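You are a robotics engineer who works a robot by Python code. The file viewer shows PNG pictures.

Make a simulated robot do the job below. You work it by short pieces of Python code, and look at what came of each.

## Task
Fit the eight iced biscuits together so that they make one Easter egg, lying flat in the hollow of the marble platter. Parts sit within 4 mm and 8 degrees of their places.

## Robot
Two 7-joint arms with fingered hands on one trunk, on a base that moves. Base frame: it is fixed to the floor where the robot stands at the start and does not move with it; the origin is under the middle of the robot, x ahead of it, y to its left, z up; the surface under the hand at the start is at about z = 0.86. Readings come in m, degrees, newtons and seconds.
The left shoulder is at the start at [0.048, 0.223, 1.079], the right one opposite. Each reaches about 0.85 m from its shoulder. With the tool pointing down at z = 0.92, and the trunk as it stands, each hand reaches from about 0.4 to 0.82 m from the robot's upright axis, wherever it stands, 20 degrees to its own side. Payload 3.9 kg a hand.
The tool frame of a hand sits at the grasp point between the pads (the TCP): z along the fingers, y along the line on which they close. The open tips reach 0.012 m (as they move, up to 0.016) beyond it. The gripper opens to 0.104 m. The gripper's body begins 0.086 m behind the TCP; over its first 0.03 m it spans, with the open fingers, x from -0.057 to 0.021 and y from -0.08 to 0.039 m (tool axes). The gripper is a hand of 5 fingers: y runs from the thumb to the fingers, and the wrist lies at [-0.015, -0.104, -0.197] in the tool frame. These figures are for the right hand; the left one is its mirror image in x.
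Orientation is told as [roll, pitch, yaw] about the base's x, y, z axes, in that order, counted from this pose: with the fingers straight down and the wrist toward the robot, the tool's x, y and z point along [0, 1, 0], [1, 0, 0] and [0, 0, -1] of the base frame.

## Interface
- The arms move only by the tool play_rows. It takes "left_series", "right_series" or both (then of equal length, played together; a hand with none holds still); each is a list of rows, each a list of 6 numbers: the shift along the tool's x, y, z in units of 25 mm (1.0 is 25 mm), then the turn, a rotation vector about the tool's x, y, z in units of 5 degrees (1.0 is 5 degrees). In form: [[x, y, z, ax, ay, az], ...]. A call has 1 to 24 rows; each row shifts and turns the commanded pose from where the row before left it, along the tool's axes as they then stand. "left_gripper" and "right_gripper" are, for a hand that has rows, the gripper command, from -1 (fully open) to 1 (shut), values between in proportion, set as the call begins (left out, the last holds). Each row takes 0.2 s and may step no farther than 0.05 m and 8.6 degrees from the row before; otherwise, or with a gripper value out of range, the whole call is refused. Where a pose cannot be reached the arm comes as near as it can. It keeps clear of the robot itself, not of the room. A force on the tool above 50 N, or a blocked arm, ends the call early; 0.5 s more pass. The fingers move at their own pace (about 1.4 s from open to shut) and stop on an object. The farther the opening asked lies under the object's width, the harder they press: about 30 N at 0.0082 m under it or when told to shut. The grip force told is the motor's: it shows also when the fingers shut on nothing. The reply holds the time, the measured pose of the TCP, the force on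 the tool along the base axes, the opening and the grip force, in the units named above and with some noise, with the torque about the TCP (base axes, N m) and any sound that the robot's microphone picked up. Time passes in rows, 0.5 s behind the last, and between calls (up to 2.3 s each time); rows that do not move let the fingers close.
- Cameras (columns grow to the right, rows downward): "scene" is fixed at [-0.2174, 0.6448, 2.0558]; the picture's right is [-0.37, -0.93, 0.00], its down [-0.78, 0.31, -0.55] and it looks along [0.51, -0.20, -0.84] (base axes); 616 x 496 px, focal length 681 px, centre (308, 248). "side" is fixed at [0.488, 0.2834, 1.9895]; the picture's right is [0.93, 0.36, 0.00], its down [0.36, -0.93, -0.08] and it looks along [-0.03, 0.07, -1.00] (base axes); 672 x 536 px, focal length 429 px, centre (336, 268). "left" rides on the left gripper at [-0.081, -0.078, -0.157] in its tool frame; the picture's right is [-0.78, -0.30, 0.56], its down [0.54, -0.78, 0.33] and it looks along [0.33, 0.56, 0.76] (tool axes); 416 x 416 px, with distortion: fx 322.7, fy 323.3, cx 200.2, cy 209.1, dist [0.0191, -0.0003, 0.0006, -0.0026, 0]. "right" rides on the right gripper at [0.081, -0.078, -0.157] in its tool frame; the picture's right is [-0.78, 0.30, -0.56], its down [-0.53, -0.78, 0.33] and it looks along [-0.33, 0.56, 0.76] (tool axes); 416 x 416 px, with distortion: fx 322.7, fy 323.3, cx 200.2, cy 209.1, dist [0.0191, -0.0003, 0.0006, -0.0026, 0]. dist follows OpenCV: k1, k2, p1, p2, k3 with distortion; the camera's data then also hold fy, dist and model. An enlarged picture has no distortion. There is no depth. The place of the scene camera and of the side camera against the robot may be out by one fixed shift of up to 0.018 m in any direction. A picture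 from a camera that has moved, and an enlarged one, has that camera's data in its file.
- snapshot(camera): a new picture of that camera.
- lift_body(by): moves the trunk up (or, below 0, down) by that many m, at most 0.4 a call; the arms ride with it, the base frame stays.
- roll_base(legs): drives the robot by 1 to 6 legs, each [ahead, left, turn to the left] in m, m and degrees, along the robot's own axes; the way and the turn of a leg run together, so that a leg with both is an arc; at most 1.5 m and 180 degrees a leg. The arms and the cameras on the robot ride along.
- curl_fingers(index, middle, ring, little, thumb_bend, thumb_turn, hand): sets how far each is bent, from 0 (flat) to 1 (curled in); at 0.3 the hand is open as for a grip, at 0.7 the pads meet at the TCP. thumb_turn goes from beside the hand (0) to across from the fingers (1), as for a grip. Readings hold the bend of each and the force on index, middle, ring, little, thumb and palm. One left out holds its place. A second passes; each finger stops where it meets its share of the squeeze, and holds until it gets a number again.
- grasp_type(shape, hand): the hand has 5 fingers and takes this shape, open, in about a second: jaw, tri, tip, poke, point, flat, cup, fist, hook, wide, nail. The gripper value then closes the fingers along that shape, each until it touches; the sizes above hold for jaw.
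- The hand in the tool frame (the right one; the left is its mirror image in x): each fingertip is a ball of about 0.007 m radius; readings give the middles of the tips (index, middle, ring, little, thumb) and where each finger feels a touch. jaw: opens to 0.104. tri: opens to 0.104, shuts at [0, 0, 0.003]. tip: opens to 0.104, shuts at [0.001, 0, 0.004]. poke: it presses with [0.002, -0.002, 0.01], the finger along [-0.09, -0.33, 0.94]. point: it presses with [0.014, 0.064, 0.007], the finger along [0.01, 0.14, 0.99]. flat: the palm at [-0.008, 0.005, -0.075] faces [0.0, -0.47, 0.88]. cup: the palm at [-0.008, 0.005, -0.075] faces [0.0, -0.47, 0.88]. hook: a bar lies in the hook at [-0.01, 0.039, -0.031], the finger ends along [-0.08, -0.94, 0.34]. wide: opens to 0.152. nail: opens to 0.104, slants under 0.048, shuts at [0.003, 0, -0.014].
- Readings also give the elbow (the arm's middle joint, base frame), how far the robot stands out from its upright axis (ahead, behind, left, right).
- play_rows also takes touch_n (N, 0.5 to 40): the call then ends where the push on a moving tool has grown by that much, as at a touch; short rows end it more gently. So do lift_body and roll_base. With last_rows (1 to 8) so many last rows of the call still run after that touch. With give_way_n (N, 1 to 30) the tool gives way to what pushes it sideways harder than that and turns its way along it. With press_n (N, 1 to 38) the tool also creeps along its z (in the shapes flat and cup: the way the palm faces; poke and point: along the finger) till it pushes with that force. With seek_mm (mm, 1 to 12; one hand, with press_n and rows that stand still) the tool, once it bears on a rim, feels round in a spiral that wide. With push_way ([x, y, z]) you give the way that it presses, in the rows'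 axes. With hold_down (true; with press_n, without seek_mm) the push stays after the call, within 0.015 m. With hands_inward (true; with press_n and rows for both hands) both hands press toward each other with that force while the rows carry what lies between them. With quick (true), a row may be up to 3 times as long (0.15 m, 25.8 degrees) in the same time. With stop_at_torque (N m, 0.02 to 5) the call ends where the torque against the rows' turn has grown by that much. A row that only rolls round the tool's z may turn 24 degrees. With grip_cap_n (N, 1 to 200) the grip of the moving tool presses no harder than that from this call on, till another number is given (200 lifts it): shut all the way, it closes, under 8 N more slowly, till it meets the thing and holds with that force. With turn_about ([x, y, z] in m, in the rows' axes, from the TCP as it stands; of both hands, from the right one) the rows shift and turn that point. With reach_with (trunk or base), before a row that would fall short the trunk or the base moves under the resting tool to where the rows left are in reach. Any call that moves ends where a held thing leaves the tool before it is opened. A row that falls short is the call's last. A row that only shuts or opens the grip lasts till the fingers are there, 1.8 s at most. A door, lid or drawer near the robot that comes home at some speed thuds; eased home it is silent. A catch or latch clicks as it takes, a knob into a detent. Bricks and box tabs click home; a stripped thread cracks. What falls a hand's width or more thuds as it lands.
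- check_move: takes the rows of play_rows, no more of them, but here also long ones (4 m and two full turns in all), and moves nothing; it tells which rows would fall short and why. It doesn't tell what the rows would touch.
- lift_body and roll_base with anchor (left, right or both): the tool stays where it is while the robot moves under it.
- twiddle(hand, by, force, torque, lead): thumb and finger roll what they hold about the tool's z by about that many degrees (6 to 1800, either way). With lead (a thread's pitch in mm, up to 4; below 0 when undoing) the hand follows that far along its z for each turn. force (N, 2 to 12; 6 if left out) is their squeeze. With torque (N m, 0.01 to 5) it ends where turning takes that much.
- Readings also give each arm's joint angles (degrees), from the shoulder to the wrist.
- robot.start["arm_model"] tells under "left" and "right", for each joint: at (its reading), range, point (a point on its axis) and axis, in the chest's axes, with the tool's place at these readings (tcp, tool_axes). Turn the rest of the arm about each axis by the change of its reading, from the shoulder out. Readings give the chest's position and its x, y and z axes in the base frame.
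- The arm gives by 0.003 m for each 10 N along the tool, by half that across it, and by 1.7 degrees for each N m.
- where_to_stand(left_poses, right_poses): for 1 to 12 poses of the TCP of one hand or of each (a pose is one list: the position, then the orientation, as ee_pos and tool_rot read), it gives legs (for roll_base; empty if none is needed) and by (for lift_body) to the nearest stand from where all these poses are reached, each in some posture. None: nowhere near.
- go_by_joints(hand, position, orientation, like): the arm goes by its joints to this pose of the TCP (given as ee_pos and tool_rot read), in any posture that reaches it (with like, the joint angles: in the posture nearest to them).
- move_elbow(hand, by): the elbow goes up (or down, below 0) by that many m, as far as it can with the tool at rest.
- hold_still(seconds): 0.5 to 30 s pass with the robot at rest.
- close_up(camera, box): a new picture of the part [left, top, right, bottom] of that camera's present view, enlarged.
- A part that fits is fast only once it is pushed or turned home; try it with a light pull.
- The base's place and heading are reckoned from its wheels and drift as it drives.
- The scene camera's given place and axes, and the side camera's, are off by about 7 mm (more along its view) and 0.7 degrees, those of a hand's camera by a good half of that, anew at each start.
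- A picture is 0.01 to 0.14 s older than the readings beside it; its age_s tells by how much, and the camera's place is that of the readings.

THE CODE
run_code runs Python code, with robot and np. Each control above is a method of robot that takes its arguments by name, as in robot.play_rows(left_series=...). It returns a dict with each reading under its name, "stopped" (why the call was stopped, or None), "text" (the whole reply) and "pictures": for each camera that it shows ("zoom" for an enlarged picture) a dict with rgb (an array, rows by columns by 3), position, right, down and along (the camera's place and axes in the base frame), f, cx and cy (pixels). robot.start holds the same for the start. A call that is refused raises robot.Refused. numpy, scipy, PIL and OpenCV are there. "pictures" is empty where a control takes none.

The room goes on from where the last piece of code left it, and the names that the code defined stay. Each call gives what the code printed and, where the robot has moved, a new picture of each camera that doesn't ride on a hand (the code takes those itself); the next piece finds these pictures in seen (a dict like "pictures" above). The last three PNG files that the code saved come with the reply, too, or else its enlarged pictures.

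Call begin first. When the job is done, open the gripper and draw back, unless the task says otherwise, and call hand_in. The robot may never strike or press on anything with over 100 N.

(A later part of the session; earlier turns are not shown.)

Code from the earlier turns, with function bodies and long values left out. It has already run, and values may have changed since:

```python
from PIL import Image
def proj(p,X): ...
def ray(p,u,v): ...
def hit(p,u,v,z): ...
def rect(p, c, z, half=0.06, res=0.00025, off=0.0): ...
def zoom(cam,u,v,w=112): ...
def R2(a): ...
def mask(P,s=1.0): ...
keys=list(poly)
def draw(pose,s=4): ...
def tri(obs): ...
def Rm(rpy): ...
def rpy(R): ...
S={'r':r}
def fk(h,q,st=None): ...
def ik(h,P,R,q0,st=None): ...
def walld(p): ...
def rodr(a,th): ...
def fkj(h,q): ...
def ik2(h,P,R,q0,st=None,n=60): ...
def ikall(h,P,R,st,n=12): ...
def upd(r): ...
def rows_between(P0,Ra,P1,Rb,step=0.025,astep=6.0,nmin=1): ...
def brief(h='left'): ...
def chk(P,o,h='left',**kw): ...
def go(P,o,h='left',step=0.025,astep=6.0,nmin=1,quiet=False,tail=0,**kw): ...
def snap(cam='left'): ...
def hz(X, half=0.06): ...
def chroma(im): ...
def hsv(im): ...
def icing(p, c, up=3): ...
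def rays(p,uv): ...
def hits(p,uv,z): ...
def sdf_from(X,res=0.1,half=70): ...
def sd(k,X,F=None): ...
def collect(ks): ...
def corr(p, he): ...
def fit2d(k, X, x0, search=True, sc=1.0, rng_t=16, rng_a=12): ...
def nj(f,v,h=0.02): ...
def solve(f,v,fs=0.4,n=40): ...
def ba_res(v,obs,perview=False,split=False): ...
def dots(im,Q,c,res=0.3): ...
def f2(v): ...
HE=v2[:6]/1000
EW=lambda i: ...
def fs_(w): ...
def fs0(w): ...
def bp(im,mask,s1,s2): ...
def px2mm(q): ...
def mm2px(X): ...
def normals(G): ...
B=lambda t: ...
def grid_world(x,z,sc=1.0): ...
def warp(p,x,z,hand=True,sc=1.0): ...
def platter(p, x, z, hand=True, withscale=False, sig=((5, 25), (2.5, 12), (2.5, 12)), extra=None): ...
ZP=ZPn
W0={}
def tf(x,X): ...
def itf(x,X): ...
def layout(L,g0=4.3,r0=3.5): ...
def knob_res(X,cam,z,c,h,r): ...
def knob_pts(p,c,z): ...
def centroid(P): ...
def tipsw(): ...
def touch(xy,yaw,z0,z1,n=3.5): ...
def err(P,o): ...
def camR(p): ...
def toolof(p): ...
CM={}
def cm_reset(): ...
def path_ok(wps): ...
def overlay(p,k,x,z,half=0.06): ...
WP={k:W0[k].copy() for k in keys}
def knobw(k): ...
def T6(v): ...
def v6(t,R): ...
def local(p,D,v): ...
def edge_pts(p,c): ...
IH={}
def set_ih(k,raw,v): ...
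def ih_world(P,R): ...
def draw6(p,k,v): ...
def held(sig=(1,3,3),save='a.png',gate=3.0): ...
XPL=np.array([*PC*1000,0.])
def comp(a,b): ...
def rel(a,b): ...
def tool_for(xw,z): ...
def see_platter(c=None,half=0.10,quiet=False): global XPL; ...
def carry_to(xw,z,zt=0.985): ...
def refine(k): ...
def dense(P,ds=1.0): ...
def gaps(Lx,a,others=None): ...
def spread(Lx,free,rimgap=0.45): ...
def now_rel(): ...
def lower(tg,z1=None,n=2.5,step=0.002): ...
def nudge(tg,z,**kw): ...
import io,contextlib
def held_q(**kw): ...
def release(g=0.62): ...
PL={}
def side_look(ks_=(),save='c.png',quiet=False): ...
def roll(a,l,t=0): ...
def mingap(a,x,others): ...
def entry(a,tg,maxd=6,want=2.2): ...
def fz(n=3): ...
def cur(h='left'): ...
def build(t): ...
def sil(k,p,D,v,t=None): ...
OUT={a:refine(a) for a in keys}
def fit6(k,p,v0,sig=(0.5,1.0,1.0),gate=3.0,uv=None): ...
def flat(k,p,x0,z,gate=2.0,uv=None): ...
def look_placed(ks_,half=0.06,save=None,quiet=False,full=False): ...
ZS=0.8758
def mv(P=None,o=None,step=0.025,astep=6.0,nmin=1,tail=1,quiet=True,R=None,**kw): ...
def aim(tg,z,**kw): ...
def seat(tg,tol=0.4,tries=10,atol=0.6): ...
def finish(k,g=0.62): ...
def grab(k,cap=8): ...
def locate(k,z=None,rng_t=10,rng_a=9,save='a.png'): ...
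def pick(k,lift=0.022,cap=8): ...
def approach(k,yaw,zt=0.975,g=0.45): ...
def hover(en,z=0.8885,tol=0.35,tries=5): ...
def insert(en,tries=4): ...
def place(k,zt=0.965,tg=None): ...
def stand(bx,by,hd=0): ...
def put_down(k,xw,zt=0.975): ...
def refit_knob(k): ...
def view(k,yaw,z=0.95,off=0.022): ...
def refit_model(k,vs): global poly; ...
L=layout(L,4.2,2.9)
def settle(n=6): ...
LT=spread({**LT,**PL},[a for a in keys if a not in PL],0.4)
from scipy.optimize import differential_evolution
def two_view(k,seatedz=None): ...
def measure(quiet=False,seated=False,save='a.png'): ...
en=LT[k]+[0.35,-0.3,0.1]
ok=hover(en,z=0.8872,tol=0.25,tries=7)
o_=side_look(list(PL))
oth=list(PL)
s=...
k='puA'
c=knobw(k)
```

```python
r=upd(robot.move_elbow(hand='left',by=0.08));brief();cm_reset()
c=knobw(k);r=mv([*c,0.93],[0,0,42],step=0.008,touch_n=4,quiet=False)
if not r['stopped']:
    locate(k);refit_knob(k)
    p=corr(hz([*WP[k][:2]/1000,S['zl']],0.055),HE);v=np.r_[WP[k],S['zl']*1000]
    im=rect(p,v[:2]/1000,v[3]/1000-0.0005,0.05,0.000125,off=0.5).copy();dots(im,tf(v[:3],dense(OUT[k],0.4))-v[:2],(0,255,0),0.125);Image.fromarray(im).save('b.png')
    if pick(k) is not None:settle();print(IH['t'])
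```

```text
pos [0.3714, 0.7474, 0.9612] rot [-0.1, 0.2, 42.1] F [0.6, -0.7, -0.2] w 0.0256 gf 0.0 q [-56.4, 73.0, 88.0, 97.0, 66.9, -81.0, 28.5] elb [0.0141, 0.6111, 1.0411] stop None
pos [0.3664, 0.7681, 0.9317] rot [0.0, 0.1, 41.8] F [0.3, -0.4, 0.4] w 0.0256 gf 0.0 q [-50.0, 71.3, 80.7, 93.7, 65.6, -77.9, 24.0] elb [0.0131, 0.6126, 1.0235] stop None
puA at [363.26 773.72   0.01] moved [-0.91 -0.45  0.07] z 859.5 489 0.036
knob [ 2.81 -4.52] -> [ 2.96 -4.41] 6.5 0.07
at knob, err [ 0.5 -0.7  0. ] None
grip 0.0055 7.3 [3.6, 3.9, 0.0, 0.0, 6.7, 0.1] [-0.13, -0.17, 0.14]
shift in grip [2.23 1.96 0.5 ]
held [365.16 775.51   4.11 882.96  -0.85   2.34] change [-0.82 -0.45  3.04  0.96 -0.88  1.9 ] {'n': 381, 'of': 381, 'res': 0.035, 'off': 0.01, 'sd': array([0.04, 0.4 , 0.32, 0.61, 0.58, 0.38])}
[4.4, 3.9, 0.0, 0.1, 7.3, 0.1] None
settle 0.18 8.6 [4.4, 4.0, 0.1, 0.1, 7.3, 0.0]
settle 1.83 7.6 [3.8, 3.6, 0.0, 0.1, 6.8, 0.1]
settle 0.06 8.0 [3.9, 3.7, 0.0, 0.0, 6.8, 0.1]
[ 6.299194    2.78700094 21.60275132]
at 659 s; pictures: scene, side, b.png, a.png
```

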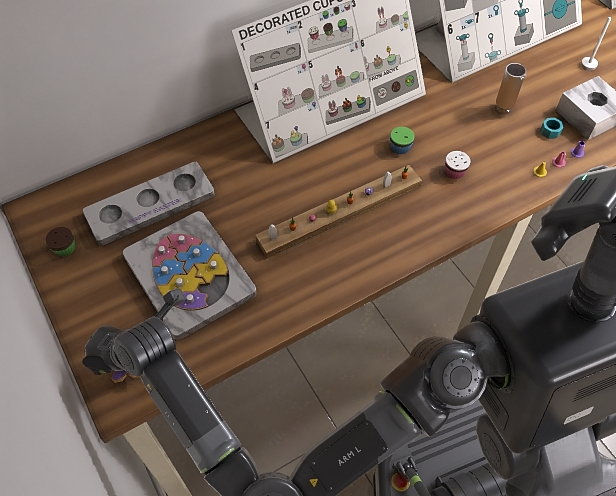

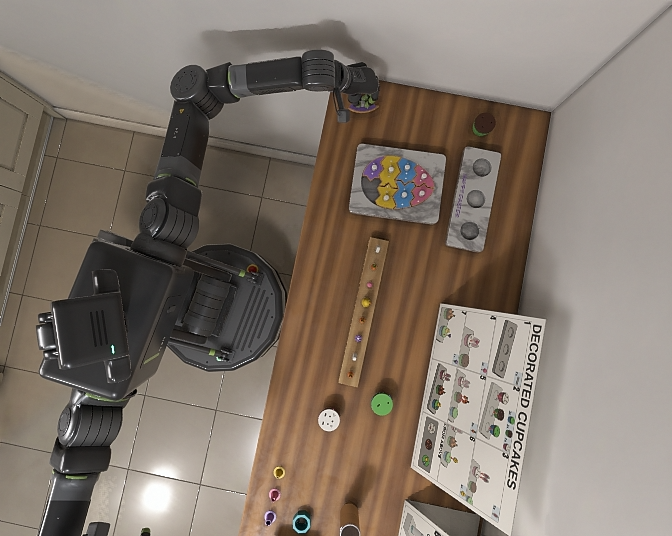

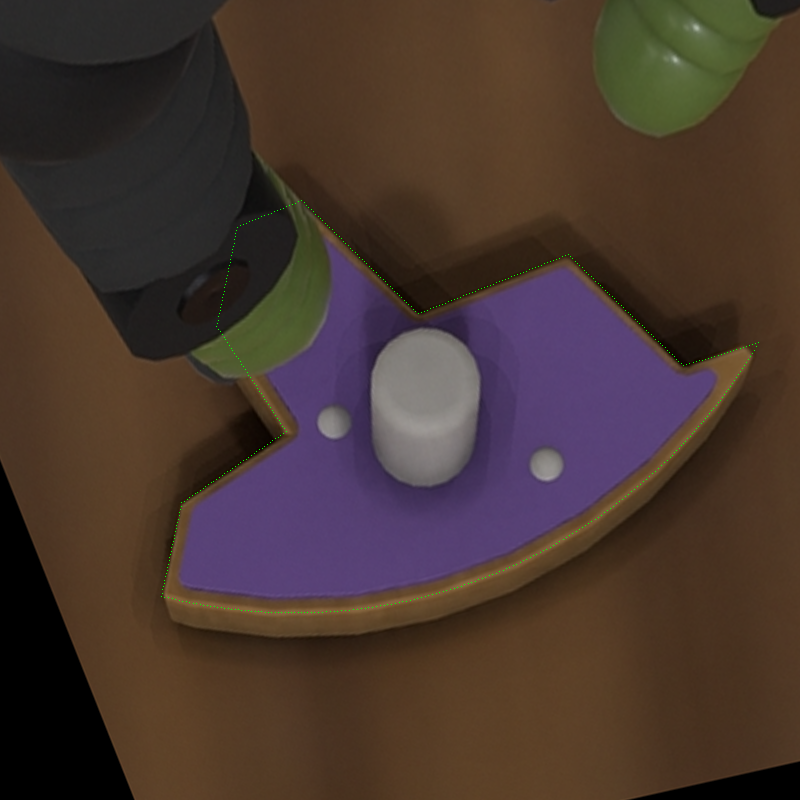

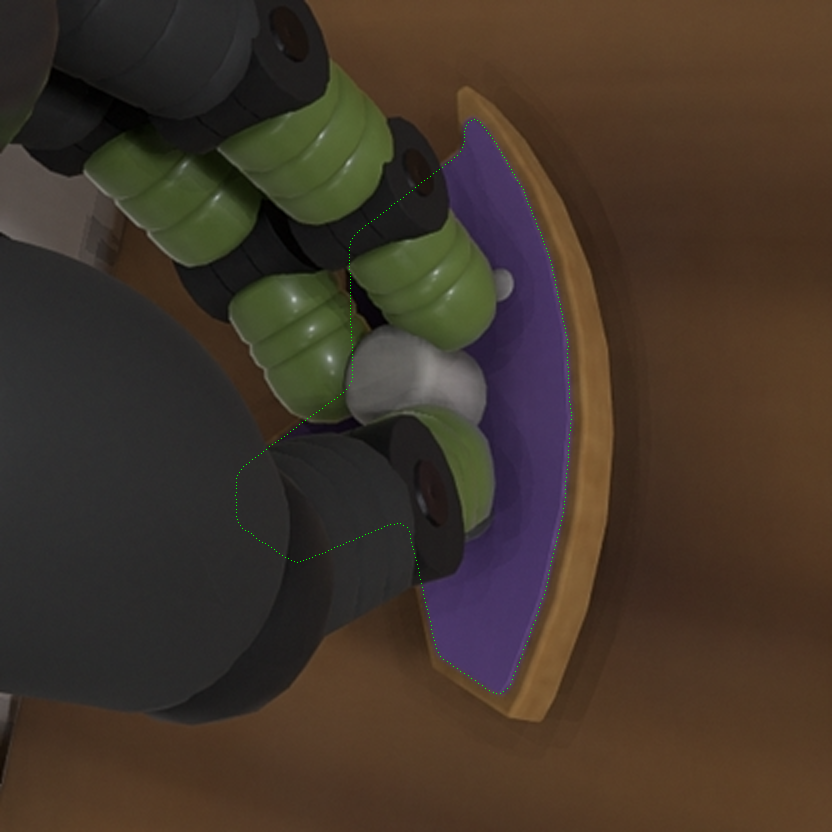

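```python
mv([0.37,0.76,0.96],step=0.012);mv([0.42,0.63,0.96],step=0.018)
en=LT[k]+s.x;print(en.round(2),gaps({**PL,k:en},k))
if carry_to(comp(XPL,en),0.905,zt=0.96):
    held(sig=(0.3,3,3),gate=4);measure();ok=hover(en,z=0.8885,tol=0.6,tries=3);print(S['tv'])
```

```text
[-57.08 -32.55 -68.21] {'rim': 0.93, 'yeB': 0.92, 'yeA': 1.77, 'puB': 0.92}
pos [0.4621, 0.5742, 0.9262] rot [-1.2, -1.4, -28.5] F [0.0, 0.7, 0.0] w 0.0033 gf 8.0 q [-36.1, 84.2, 55.4, 95.4, 106.3, -68.7, -29.8] elb [0.0785, 0.6204, 1.06] stop None
held [466.46 577.02 -66.29 906.15  -1.31   1.43] change [-0.68 -0.59  1.84 -0.08 -1.39  1.38] {'n': 376, 'of': 646, 'res': 0.035, 'off': -0.04, 'sd': array([0.18, 0.04, 0.2 , 0.27, 0.21, 0.43])}
two views: n 380 178 res 0.042 change [ 0.29  0.03 -0.21 -0.51 -0.34 -0.04] sd [0.03 0.02 0.07 0.07 0.17 0.16]
  vs aim [-0.04  1.04  0.11] z 904.3 [-1.6  1.4] {'rim': 0.45, 'yeB': 1.24, 'yeA': 1.35, 'puB': 1.03} in hand [ 5.63  2.69 22.21]

hover err [-0.67 -0.48 -1.35] z 888.0 tilt [ 0.2 -1.9] {'rim': 0.43, 'yeB': 0.82, 'yeA': 2.8, 'puB': 0.61}
hover err [ 0.7   0.25 -0.13] z 888.2 tilt [0.1 0.2] {'rim': 1.7, 'yeB': 0.29, 'yeA': 1.12, 'puB': 0.72}
hover err [ 0.03 -0.22 -0.12] z 888.7 tilt [0.2 0.2] {'rim': 0.97, 'yeB': 0.82, 'yeA': 1.92, 'puB': 1.09}
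two views: n 385 164 res 0.038 change [-0.17  0.    0.06  0.22 -0.06  0.17] sd [0.03 0.02 0.07 0.07 0.18 0.17]
  vs aim [-0.21  1.29 -1.64] z 888.7 [0.2 0.2] {'rim': 0.97, 'yeB': 0.82, 'yeA': 1.92, 'puB': 1.09} in hand [ 5.93  2.91 22.33]
at 671 s; pictures: scene, side, a.png, b.png
```

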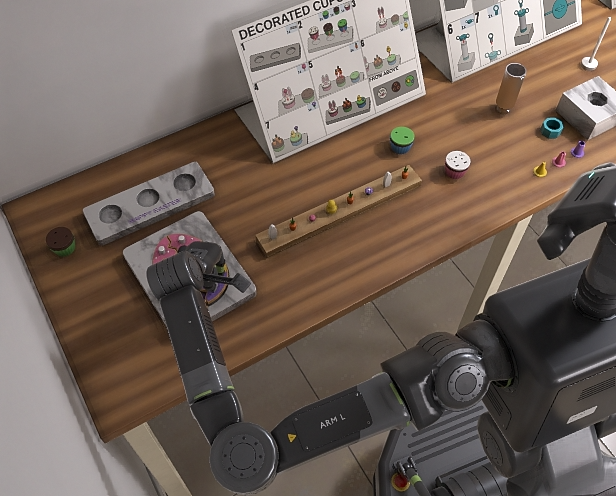

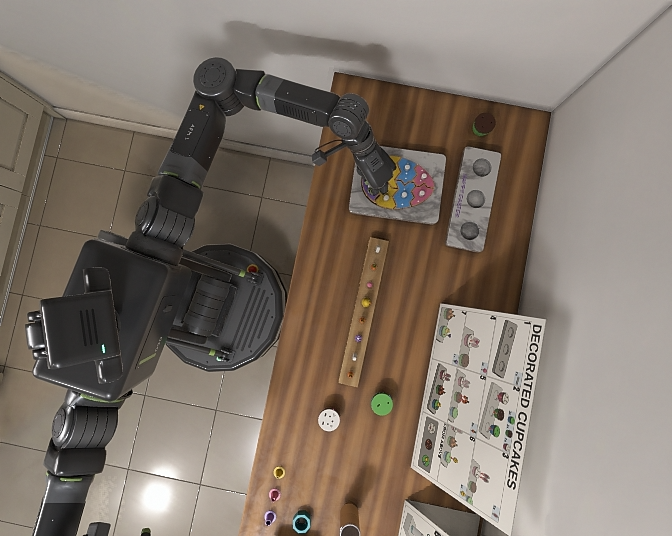

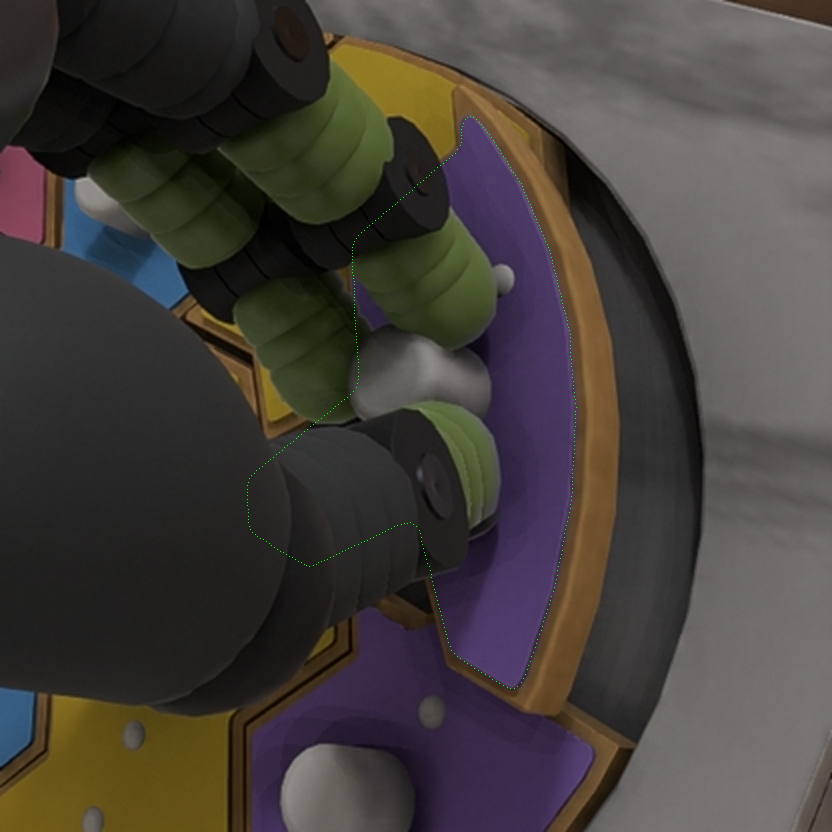

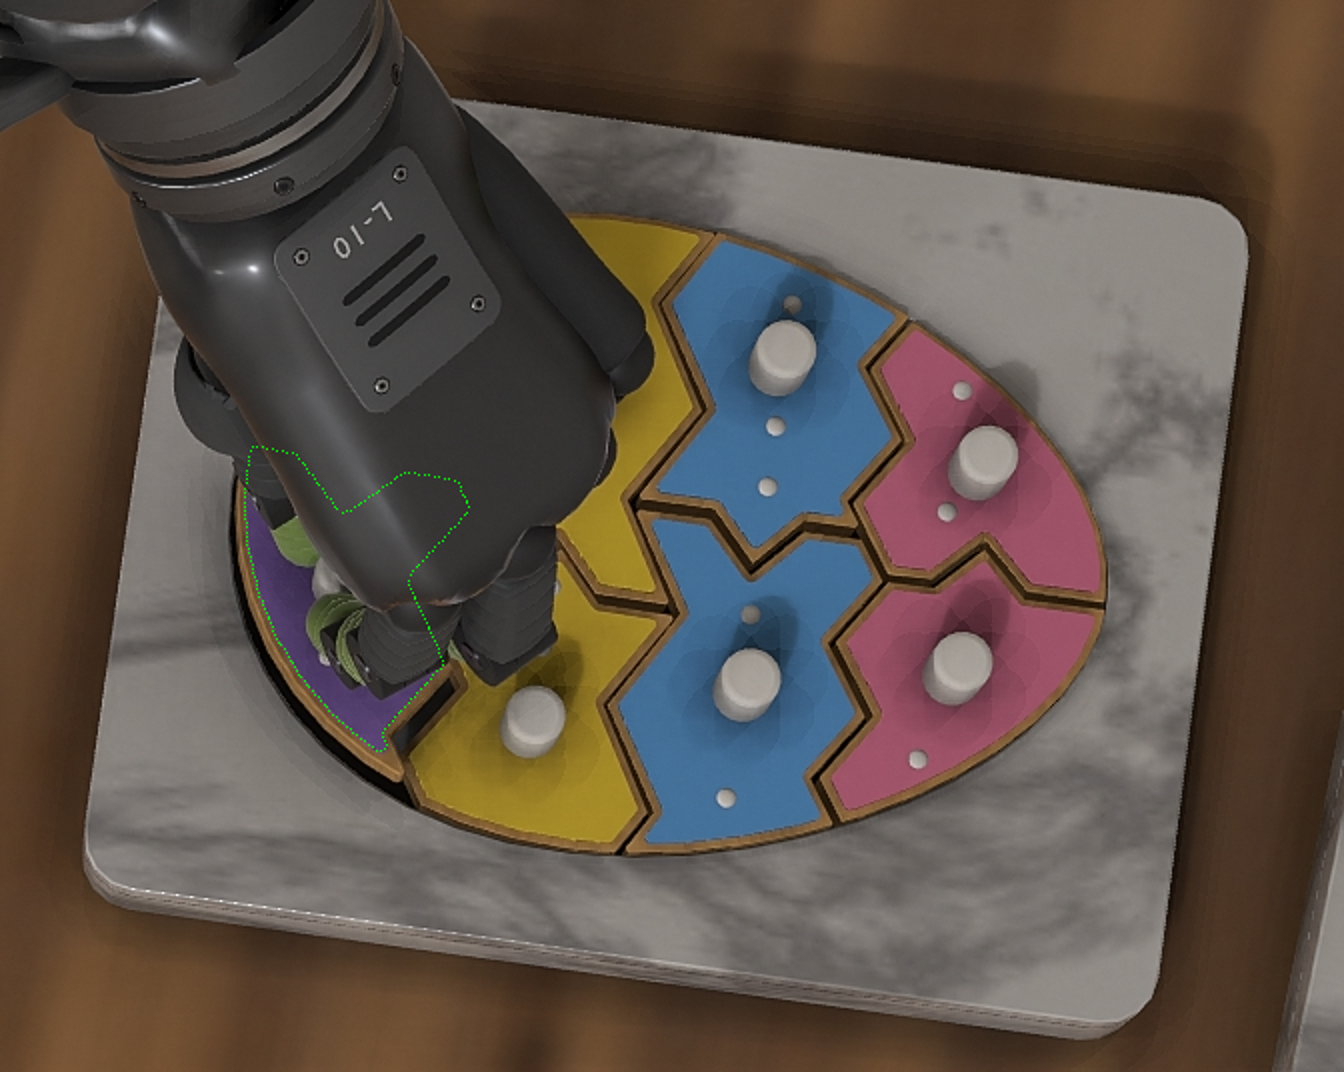

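```python
x,z,v=measure(quiet=True)
ok=insert(x*0.5+en*0.5,tries=3);print(ok,S['tv'])
```

```text
lowered free err [ 0.06 -0.51  0.3 ] z 876.4 tilt [0.3 0.4] {'rim': 0.81, 'yeB': 0.82, 'yeA': 2.11, 'puB': 1.47}
True two views: n 382 164 res 0.038 change [ 0.06  0.06  0.39 -0.02  0.53  0.59] sd [0.03 0.02 0.07 0.07 0.18 0.18]
  vs aim [-0.17  0.89 -1.26] z 876.4 [0.3 0.4] {'rim': 0.81, 'yeB': 0.82, 'yeA': 2.11, 'puB': 1.47} in hand [ 5.99  2.91 22.31]
at 673 s; pictures: scene, side, b.png
```

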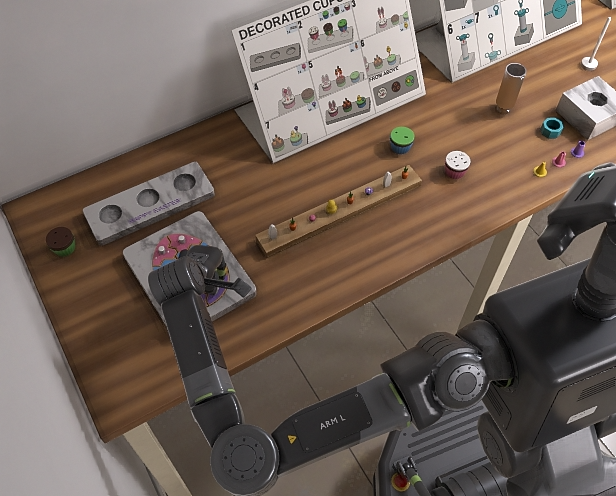

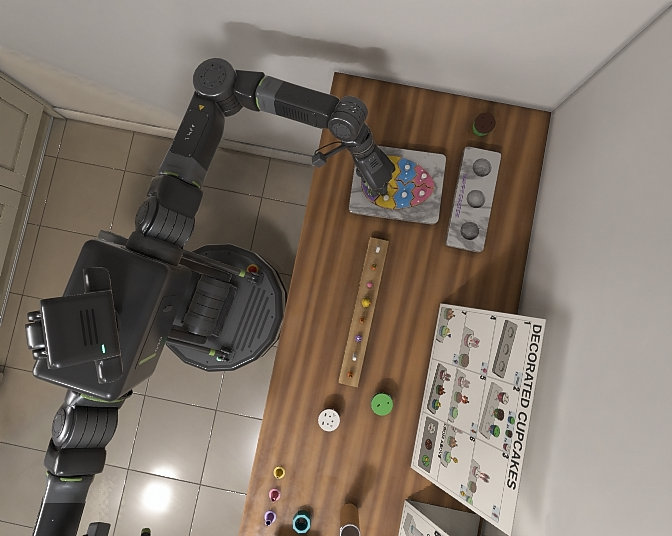

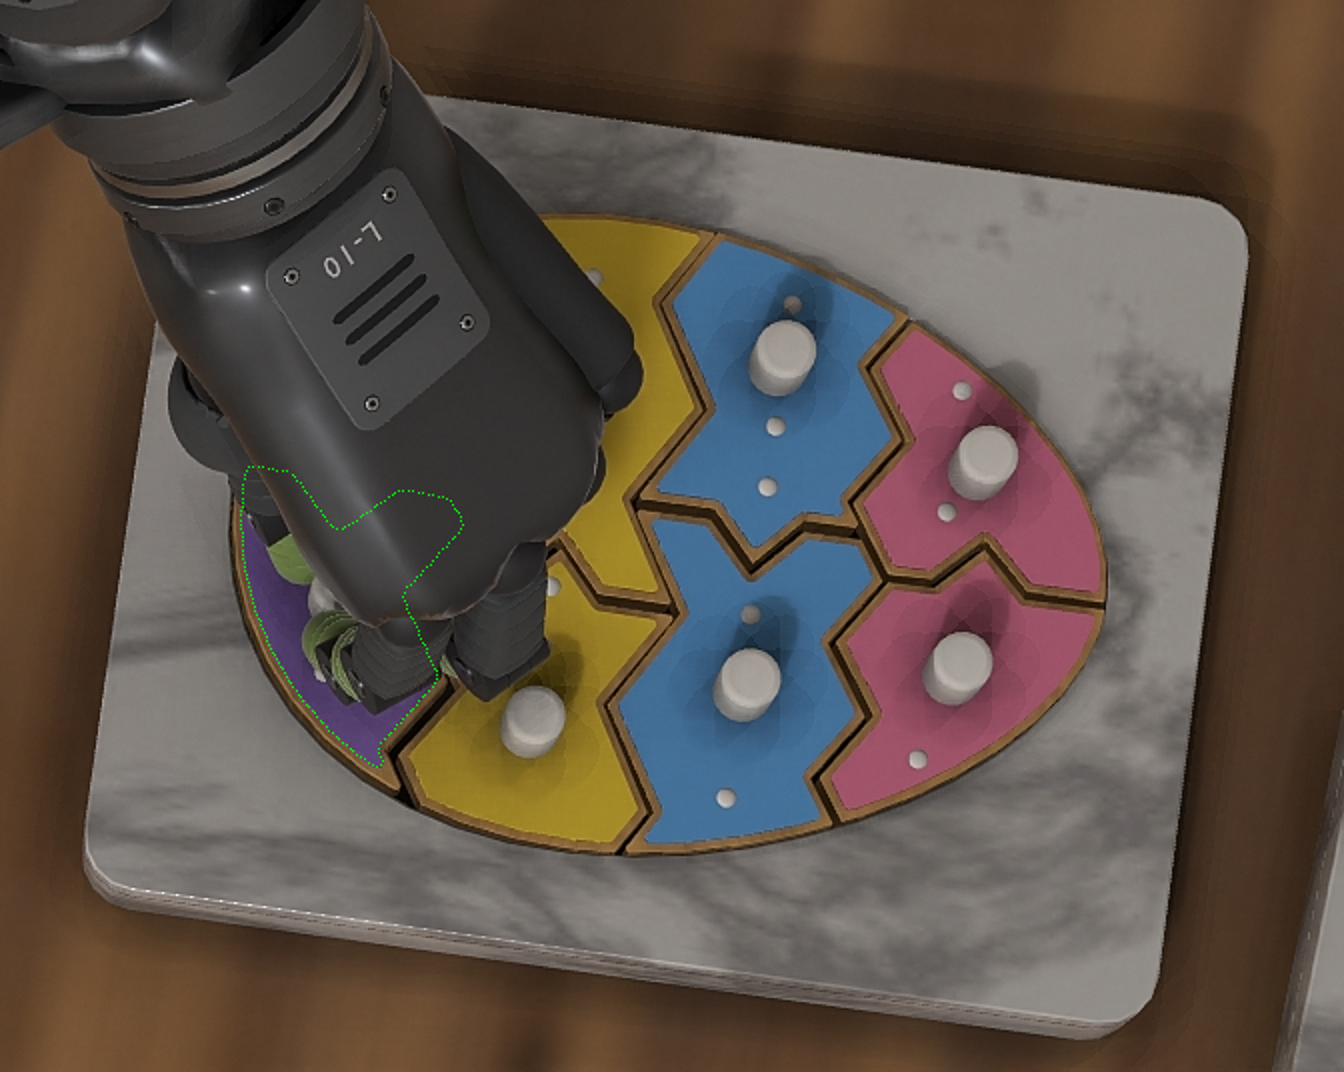

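```python
seat(L[k]+[-0.55,0.1,-0.4],tol=0.5,tries=4,atol=0.8);finish(k)
mv([0.52,0.63,0.985],[0,0,0],left_gripper=0.45);see_platter(np.r_[0.52,0.60,ZP],0.13);look_placed(keys,full=True)
Image.fromarray(hz([0.52,0.61,ZS],0.11)['rgb']).resize((1040,1040),Image.BICUBIC).save('a.png')
mv([0.42,0.42,1.05],[0,0,0])
o_=side_look(list(PL))
for a in keys:
    d=o_[a]-L[a];print(a,'off nominal: %.1f mm, %.1f deg'%(np.linalg.norm(d[:2]),d[2]),gaps(o_,a))
Image.fromarray(zoom('scene',190,272,130)['rgb']).resize((1232,992),Image.BICUBIC).save('b.png')
```

```text
0 err [ 0.33  0.66 -0.61] z 876.3 tilt [0.3 0.3] F [ 0.2 -0.3  0.1]
1 err [-0.15  0.33  0.17] z 875.9 tilt [-0.1  0. ] F [ 0.5 -0.1  1.6]
open 0.0185 [0.0, 0.0, 0.1, 0.0, 1.2, 0.0]
platter [523.64 609.23   0.06] z 875.03 {'n': 63202, 'cc': 0.975, 'sc': np.float64(1.0092)}
piB not seen well
piA not seen well
blB not seen well
blA not seen well
yeB placed [ -26.19   23.75 -133.46] vs aim [ 0.74  0.34 -0.47] moved [0.16 0.1  0.3 ] n 396 0.06
yeA placed [ -11.07  -42.21 -126.81] vs aim [-0.    0.1   0.08] moved [-0.12  0.13 -0.04] n 391 0.068
puB placed [-70.59  17.29 -97.3 ] vs aim [ 1.22  1.55 -1.05] moved [0.01 0.02 0.08] n 417 0.034
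puA placed [-56.74 -33.11 -66.91] vs aim [ 0.1   0.96 -0.21] moved [-0.03  0.2   0.25] n 488 0.038
platter [523.12 609.35   0.05] z 873.45 {'n': 73952, 'cc': 0.992, 'sc': np.float64(1.0017)}
puA placed [-56.73 -33.04 -66.82] vs aim [ 0.11  1.03 -0.13] moved [0.02 0.07 0.09] n 695 0.042
    free fit: z 876.59 tilt [-0.3  -0.19] {'n': 695, 'of': 1307, 'res': 0.043, 'off': -0.02, 'sd': array([0.04, 0.03, 0.1 , 0.29, 0.53, 0.61])}
blA placed [ 26.55 -24.1  -27.25] vs aim [ 0.07  0.02 -0.01] moved [ 0.07  0.02 -0.01] n 774 0.043
    free fit: z 876.45 tilt [-0.12  0.18] {'n': 774, 'of': 1112, 'res': 0.036, 'off': -0.06, 'sd': array([0.09, 0.03, 0.05, 0.2 , 0.12, 0.12])}
blB placed [ 11.56  42.27 -65.41] vs aim [ 0.07 -0.02 -0.08] moved [ 0.05 -0.01 -0.04] n 554 0.038
    free fit: z 876.02 tilt [-0.04  0.22] {'n': 554, 'of': 955, 'res': 0.034, 'off': -0.02, 'sd': array([0.12, 0.13, 0.05, 0.33, 0.12, 0.16])}
piA placed [ 59.84  38.96 -92.28] vs aim [ 0.06 -0.    0.02] moved [0.05 0.   0.04] n 376 0.037
    free fit: z 875.59 tilt [ 0.07 -0.06] {'n': 376, 'of': 840, 'res': 0.037, 'off': 0.0, 'sd': array([0.2 , 0.13, 0.08, 0.35, 0.15, 0.18])}
piB placed [ 68.32 -10.57 -29.7 ] vs aim [ 0.09 -0.01  0.04] moved [ 0.09 -0.01  0.04] n 548 0.036
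    free fit: z 875.86 tilt [ 0.01 -0.  ] {'n': 548, 'of': 850, 'res': 0.035, 'off': -0.04, 'sd': array([0.23, 0.08, 0.06, 0.4 , 0.13, 0.15])}
yeA placed [ -10.97  -42.11 -126.91] vs aim [ 0.1   0.2  -0.02] moved [ 0.1  0.1 -0.1] n 697 0.089
    free fit: z 877.15 tilt [-0.53  0.33] {'n': 697, 'of': 1184, 'res': 0.078, 'off': -0.04, 'sd': array([0.07, 0.02, 0.04, 0.28, 0.22, 0.23])}
puB placed [-70.58  17.32 -97.39] vs aim [ 1.23  1.58 -1.14] moved [ 0.01  0.03 -0.09] n 635 0.03
    free fit: z 876.64 tilt [-0.03  0.7 ] {'n': 635, 'of': 1146, 'res': 0.03, 'off': 0.03, 'sd': array([0.02, 0.12, 0.04, 0.43, 0.22, 0.34])}
yeB placed [ -26.11   23.82 -133.48] vs aim [ 0.83  0.41 -0.48] moved [ 0.09  0.06 -0.02] n 888 0.078
    free fit: z 875.17 tilt [0.19 0.64] {'n': 888, 'of': 1219, 'res': 0.073, 'off': 0.04, 'sd': array([0.05, 0.07, 0.03, 0.23, 0.12, 0.13])}
platter by side [ 0.04 -0.    0.  ] {'n': 180660, 'cc': 0.978, 'sc': 1.0}
piB side [ 68.24 -10.56 -29.74] vs aim [ 0.01  0.   -0.  ] vs hand [-0.08  0.01 -0.05] n 354 [0.08 0.15]
piA side [ 59.79  38.96 -92.31] vs aim [ 0.01  0.   -0.01] vs hand [-0.05  0.   -0.03] n 362 [0.14 0.24]
blB side [ 11.53  42.28 -65.37] vs aim [ 0.04 -0.01 -0.04] vs hand [-0.04  0.01  0.04] n 407 [0.1  0.17]
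blA side [ 26.49 -24.12 -27.24] vs aim [ 0.01  0.   -0.  ] vs hand [-0.06 -0.02  0.01] n 489 [0.07 0.17]
yeB side [ -26.06   23.67 -133.39] vs aim [ 0.88  0.26 -0.39] vs hand [ 0.05 -0.15  0.09] n 552 [0.14 0.28]
yeA side [ -10.9   -42.31 -126.88] vs aim [0.16 0.   0.01] vs hand [ 0.07 -0.2   0.03] n 458 [0.23 0.42]
puB side [-70.6   17.26 -97.34] vs aim [ 1.2   1.51 -1.09] vs hand [-0.02 -0.07  0.05] n 369 [0.13 0.19]
puA side [-56.78 -33.1  -66.84] vs aim [ 0.06  0.96 -0.15] vs hand [-0.05 -0.06 -0.02] n 397 [0.08 0.18]
puA off nominal: 1.0 mm, 0.1 deg {'rim': 0.63, 'yeB': 1.54, 'yeA': 1.54, 'puB': 1.24}
blA off nominal: 1.0 mm, 0.2 deg {'rim': 0.42, 'piB': 1.4, 'piA': 2.12, 'blB': 2.09, 'yeB': 0.26, 'yeA': 0.82}
blB off nominal: 1.0 mm, 0.3 deg {'rim': 0.03, 'piA': 0.91, 'blA': 2.09, 'yeB': 0.28}
piA off nominal: 1.0 mm, 0.2 deg {'rim': 0.1, 'piB': 1.45, 'blB': 0.91, 'blA': 2.12}
piB off nominal: 1.3 mm, 0.7 deg {'rim': -0.18, 'piA': 1.45, 'blA': 1.4}
yeA off nominal: 0.7 mm, -0.9 deg {'rim': 0.54, 'blA': 0.82, 'yeB': 1.12, 'puA': 1.54}
puB off nominal: 1.8 mm, -1.0 deg {'rim': 0.32, 'yeB': 0.93, 'puA': 1.24}
yeB off nominal: 1.0 mm, -0.7 deg {'rim': 0.27, 'blB': 0.28, 'blA': 0.26, 'yeA': 1.12, 'puB': 0.93, 'puA': 1.54}
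at 686 s; pictures: scene, side, a.png, c.png, b.png
```

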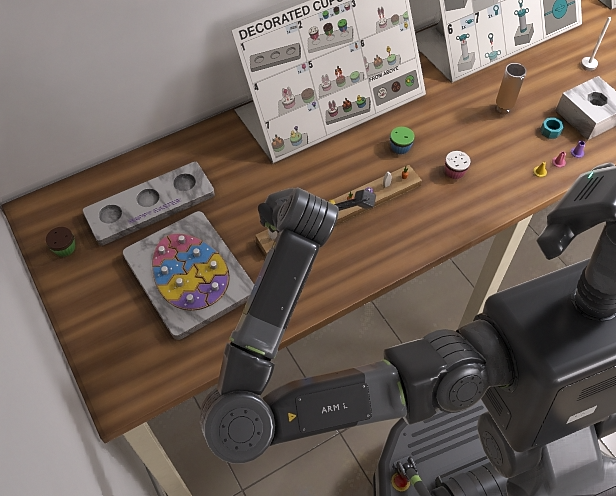

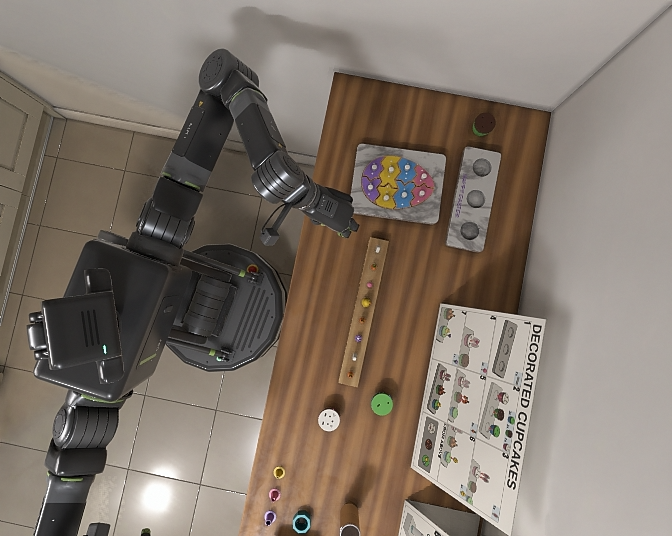

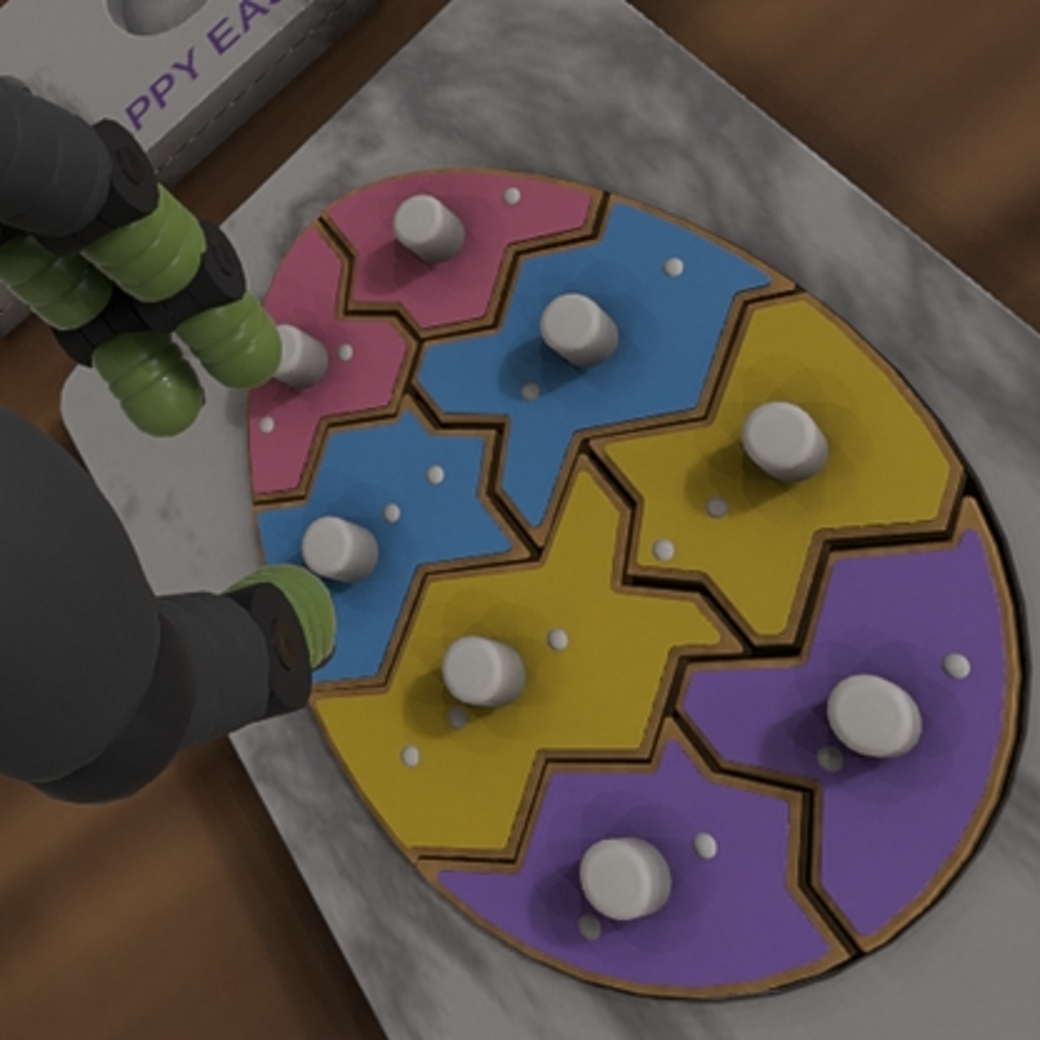

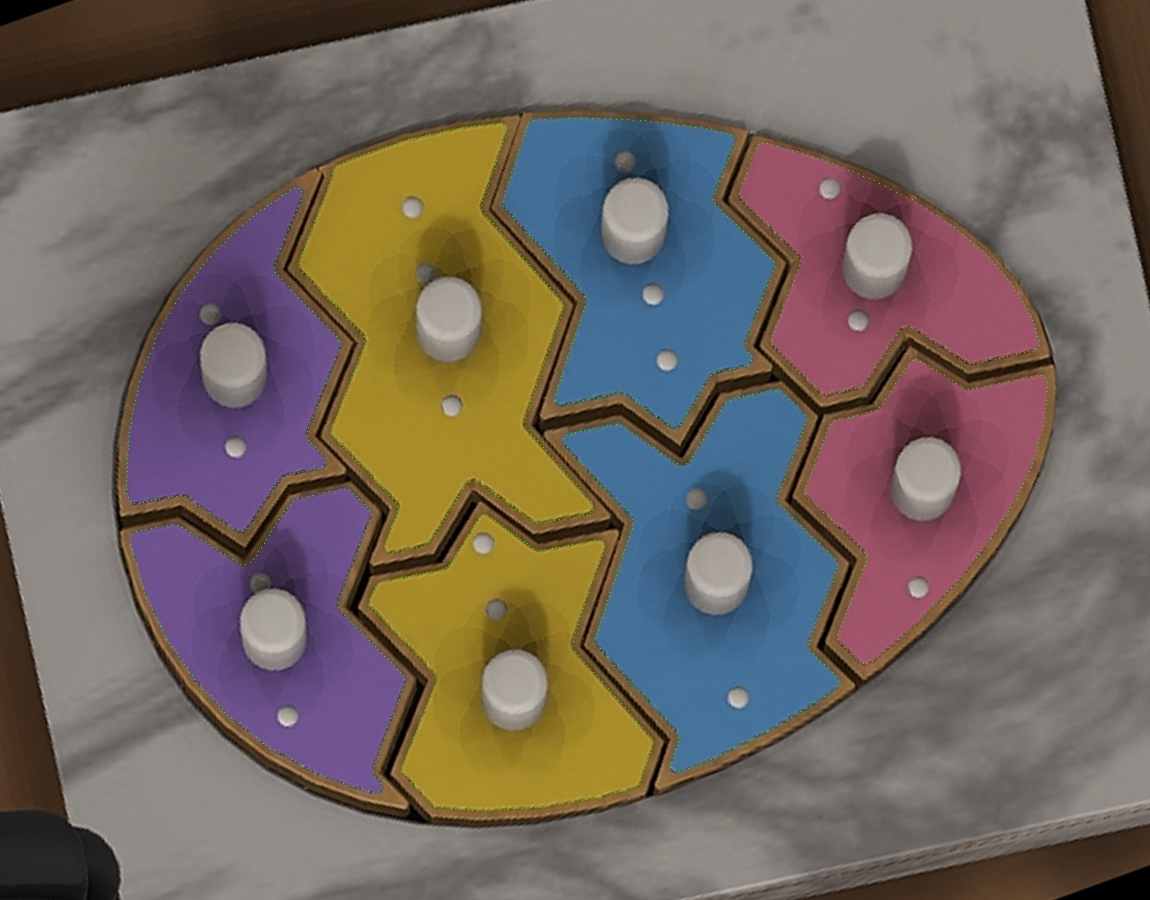

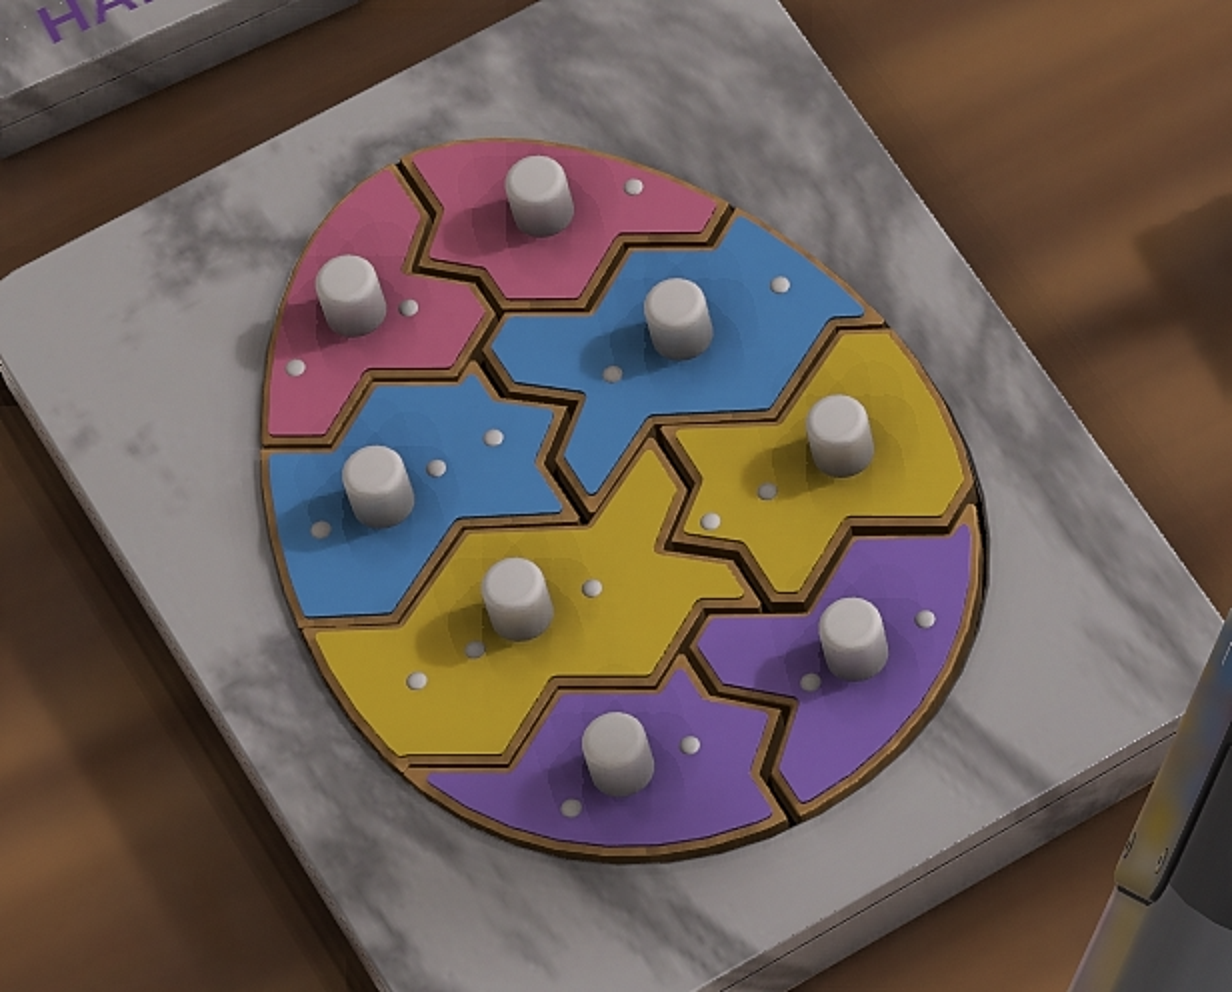

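```python
if path_ok([([0.37,0.43,1.17],[0,0,0])]):mv([0.37,0.43,1.17],[0,0,0],left_gripper=-1.0,tail=6,quiet=False)
upd(robot.hold_still(seconds=3))
o2=side_look(list(PL),quiet=True,save=None);print({a:float(np.abs(o2[a]-o_[a]).max().round(2)) for a in o2})
a=robot.start['pictures']['side']['rgb'];b=snap('side')['rgb']
Image.fromarray(np.hstack([a[50:,230:580],b[50:,230:580]])).resize((1400,972),Image.BICUBIC).save('a.png')
```

```text
pos [0.3705, 0.43, 1.1705] rot [0.3, 0.2, 0.3] F [-0.4, -0.3, -0.2] w 0.1021 gf 0.1 q [-12.3, 102.7, 75.8, 115.2, 104.5, -103.6, 38.5] elb [0.1191, 0.6119, 1.1629] stop None
{'piB': 0.01, 'piA': 0.01, 'blB': 0.0, 'blA': 0.0, 'yeB': 0.01, 'yeA': 0.04, 'puB': 0.01, 'puA': 0.0}
at 691 s; pictures: scene, side, a.png
```

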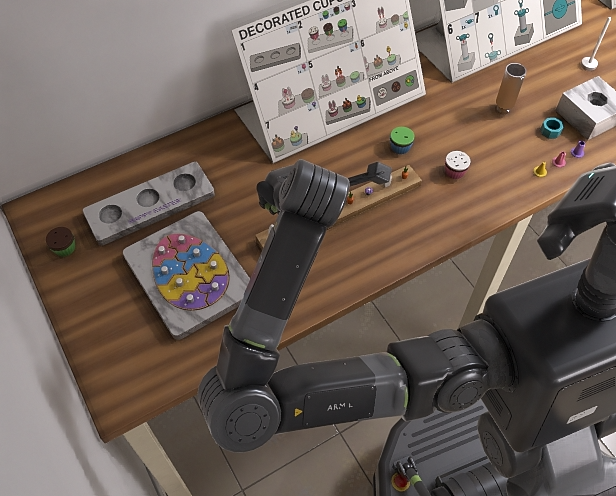

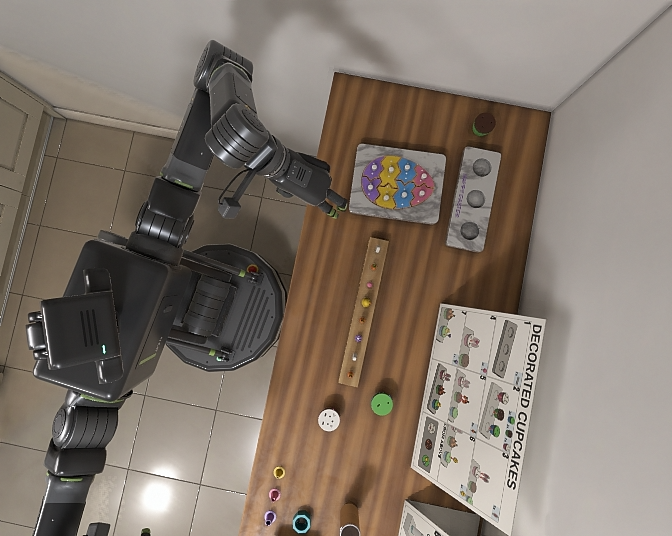

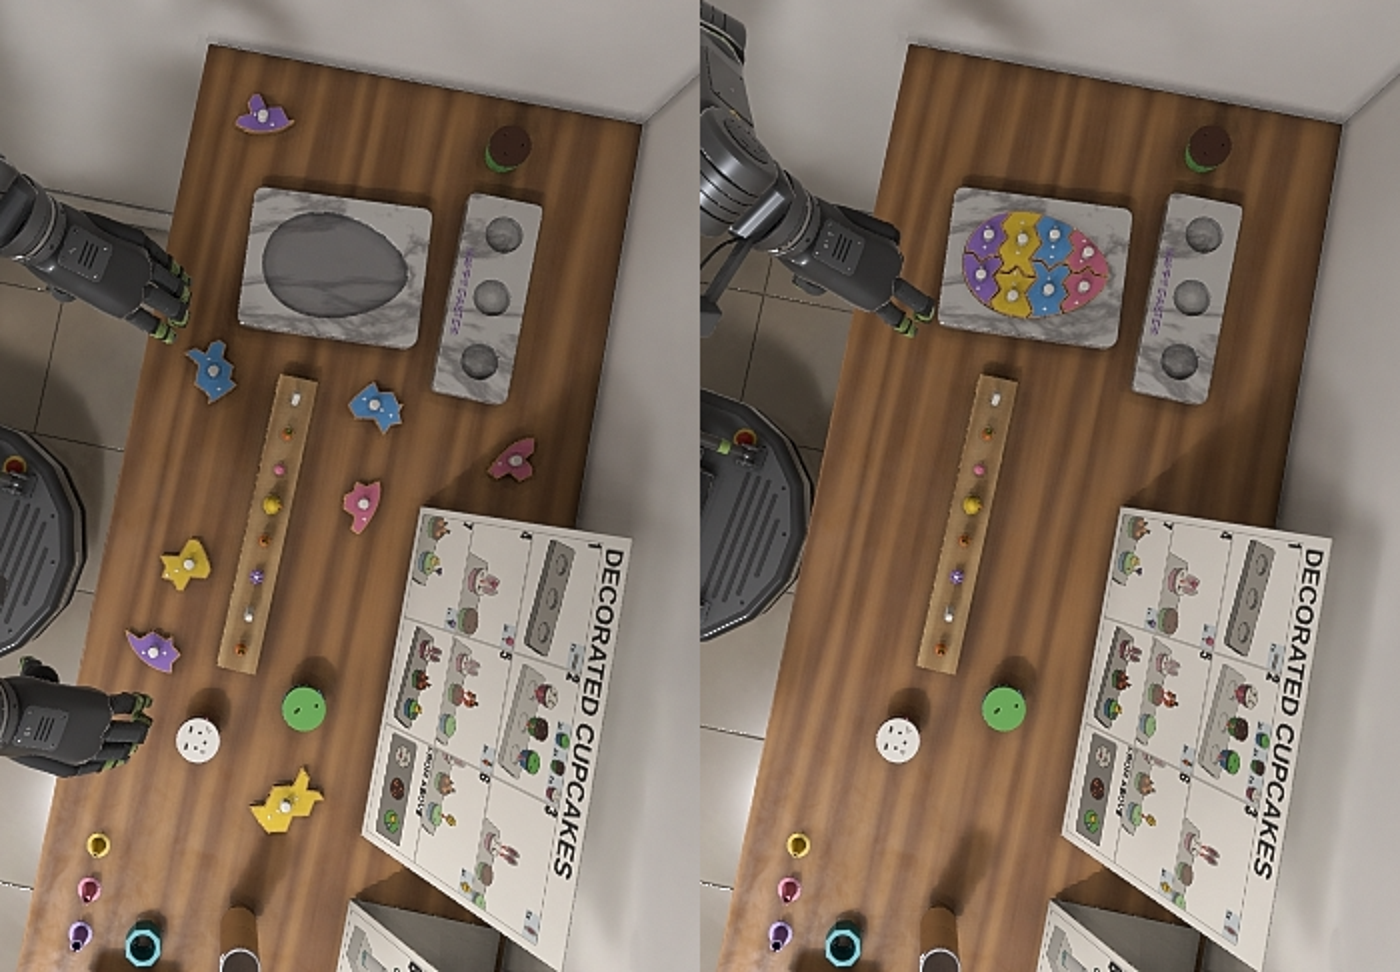

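Request:
hand_in()

```text
Handed in.
```

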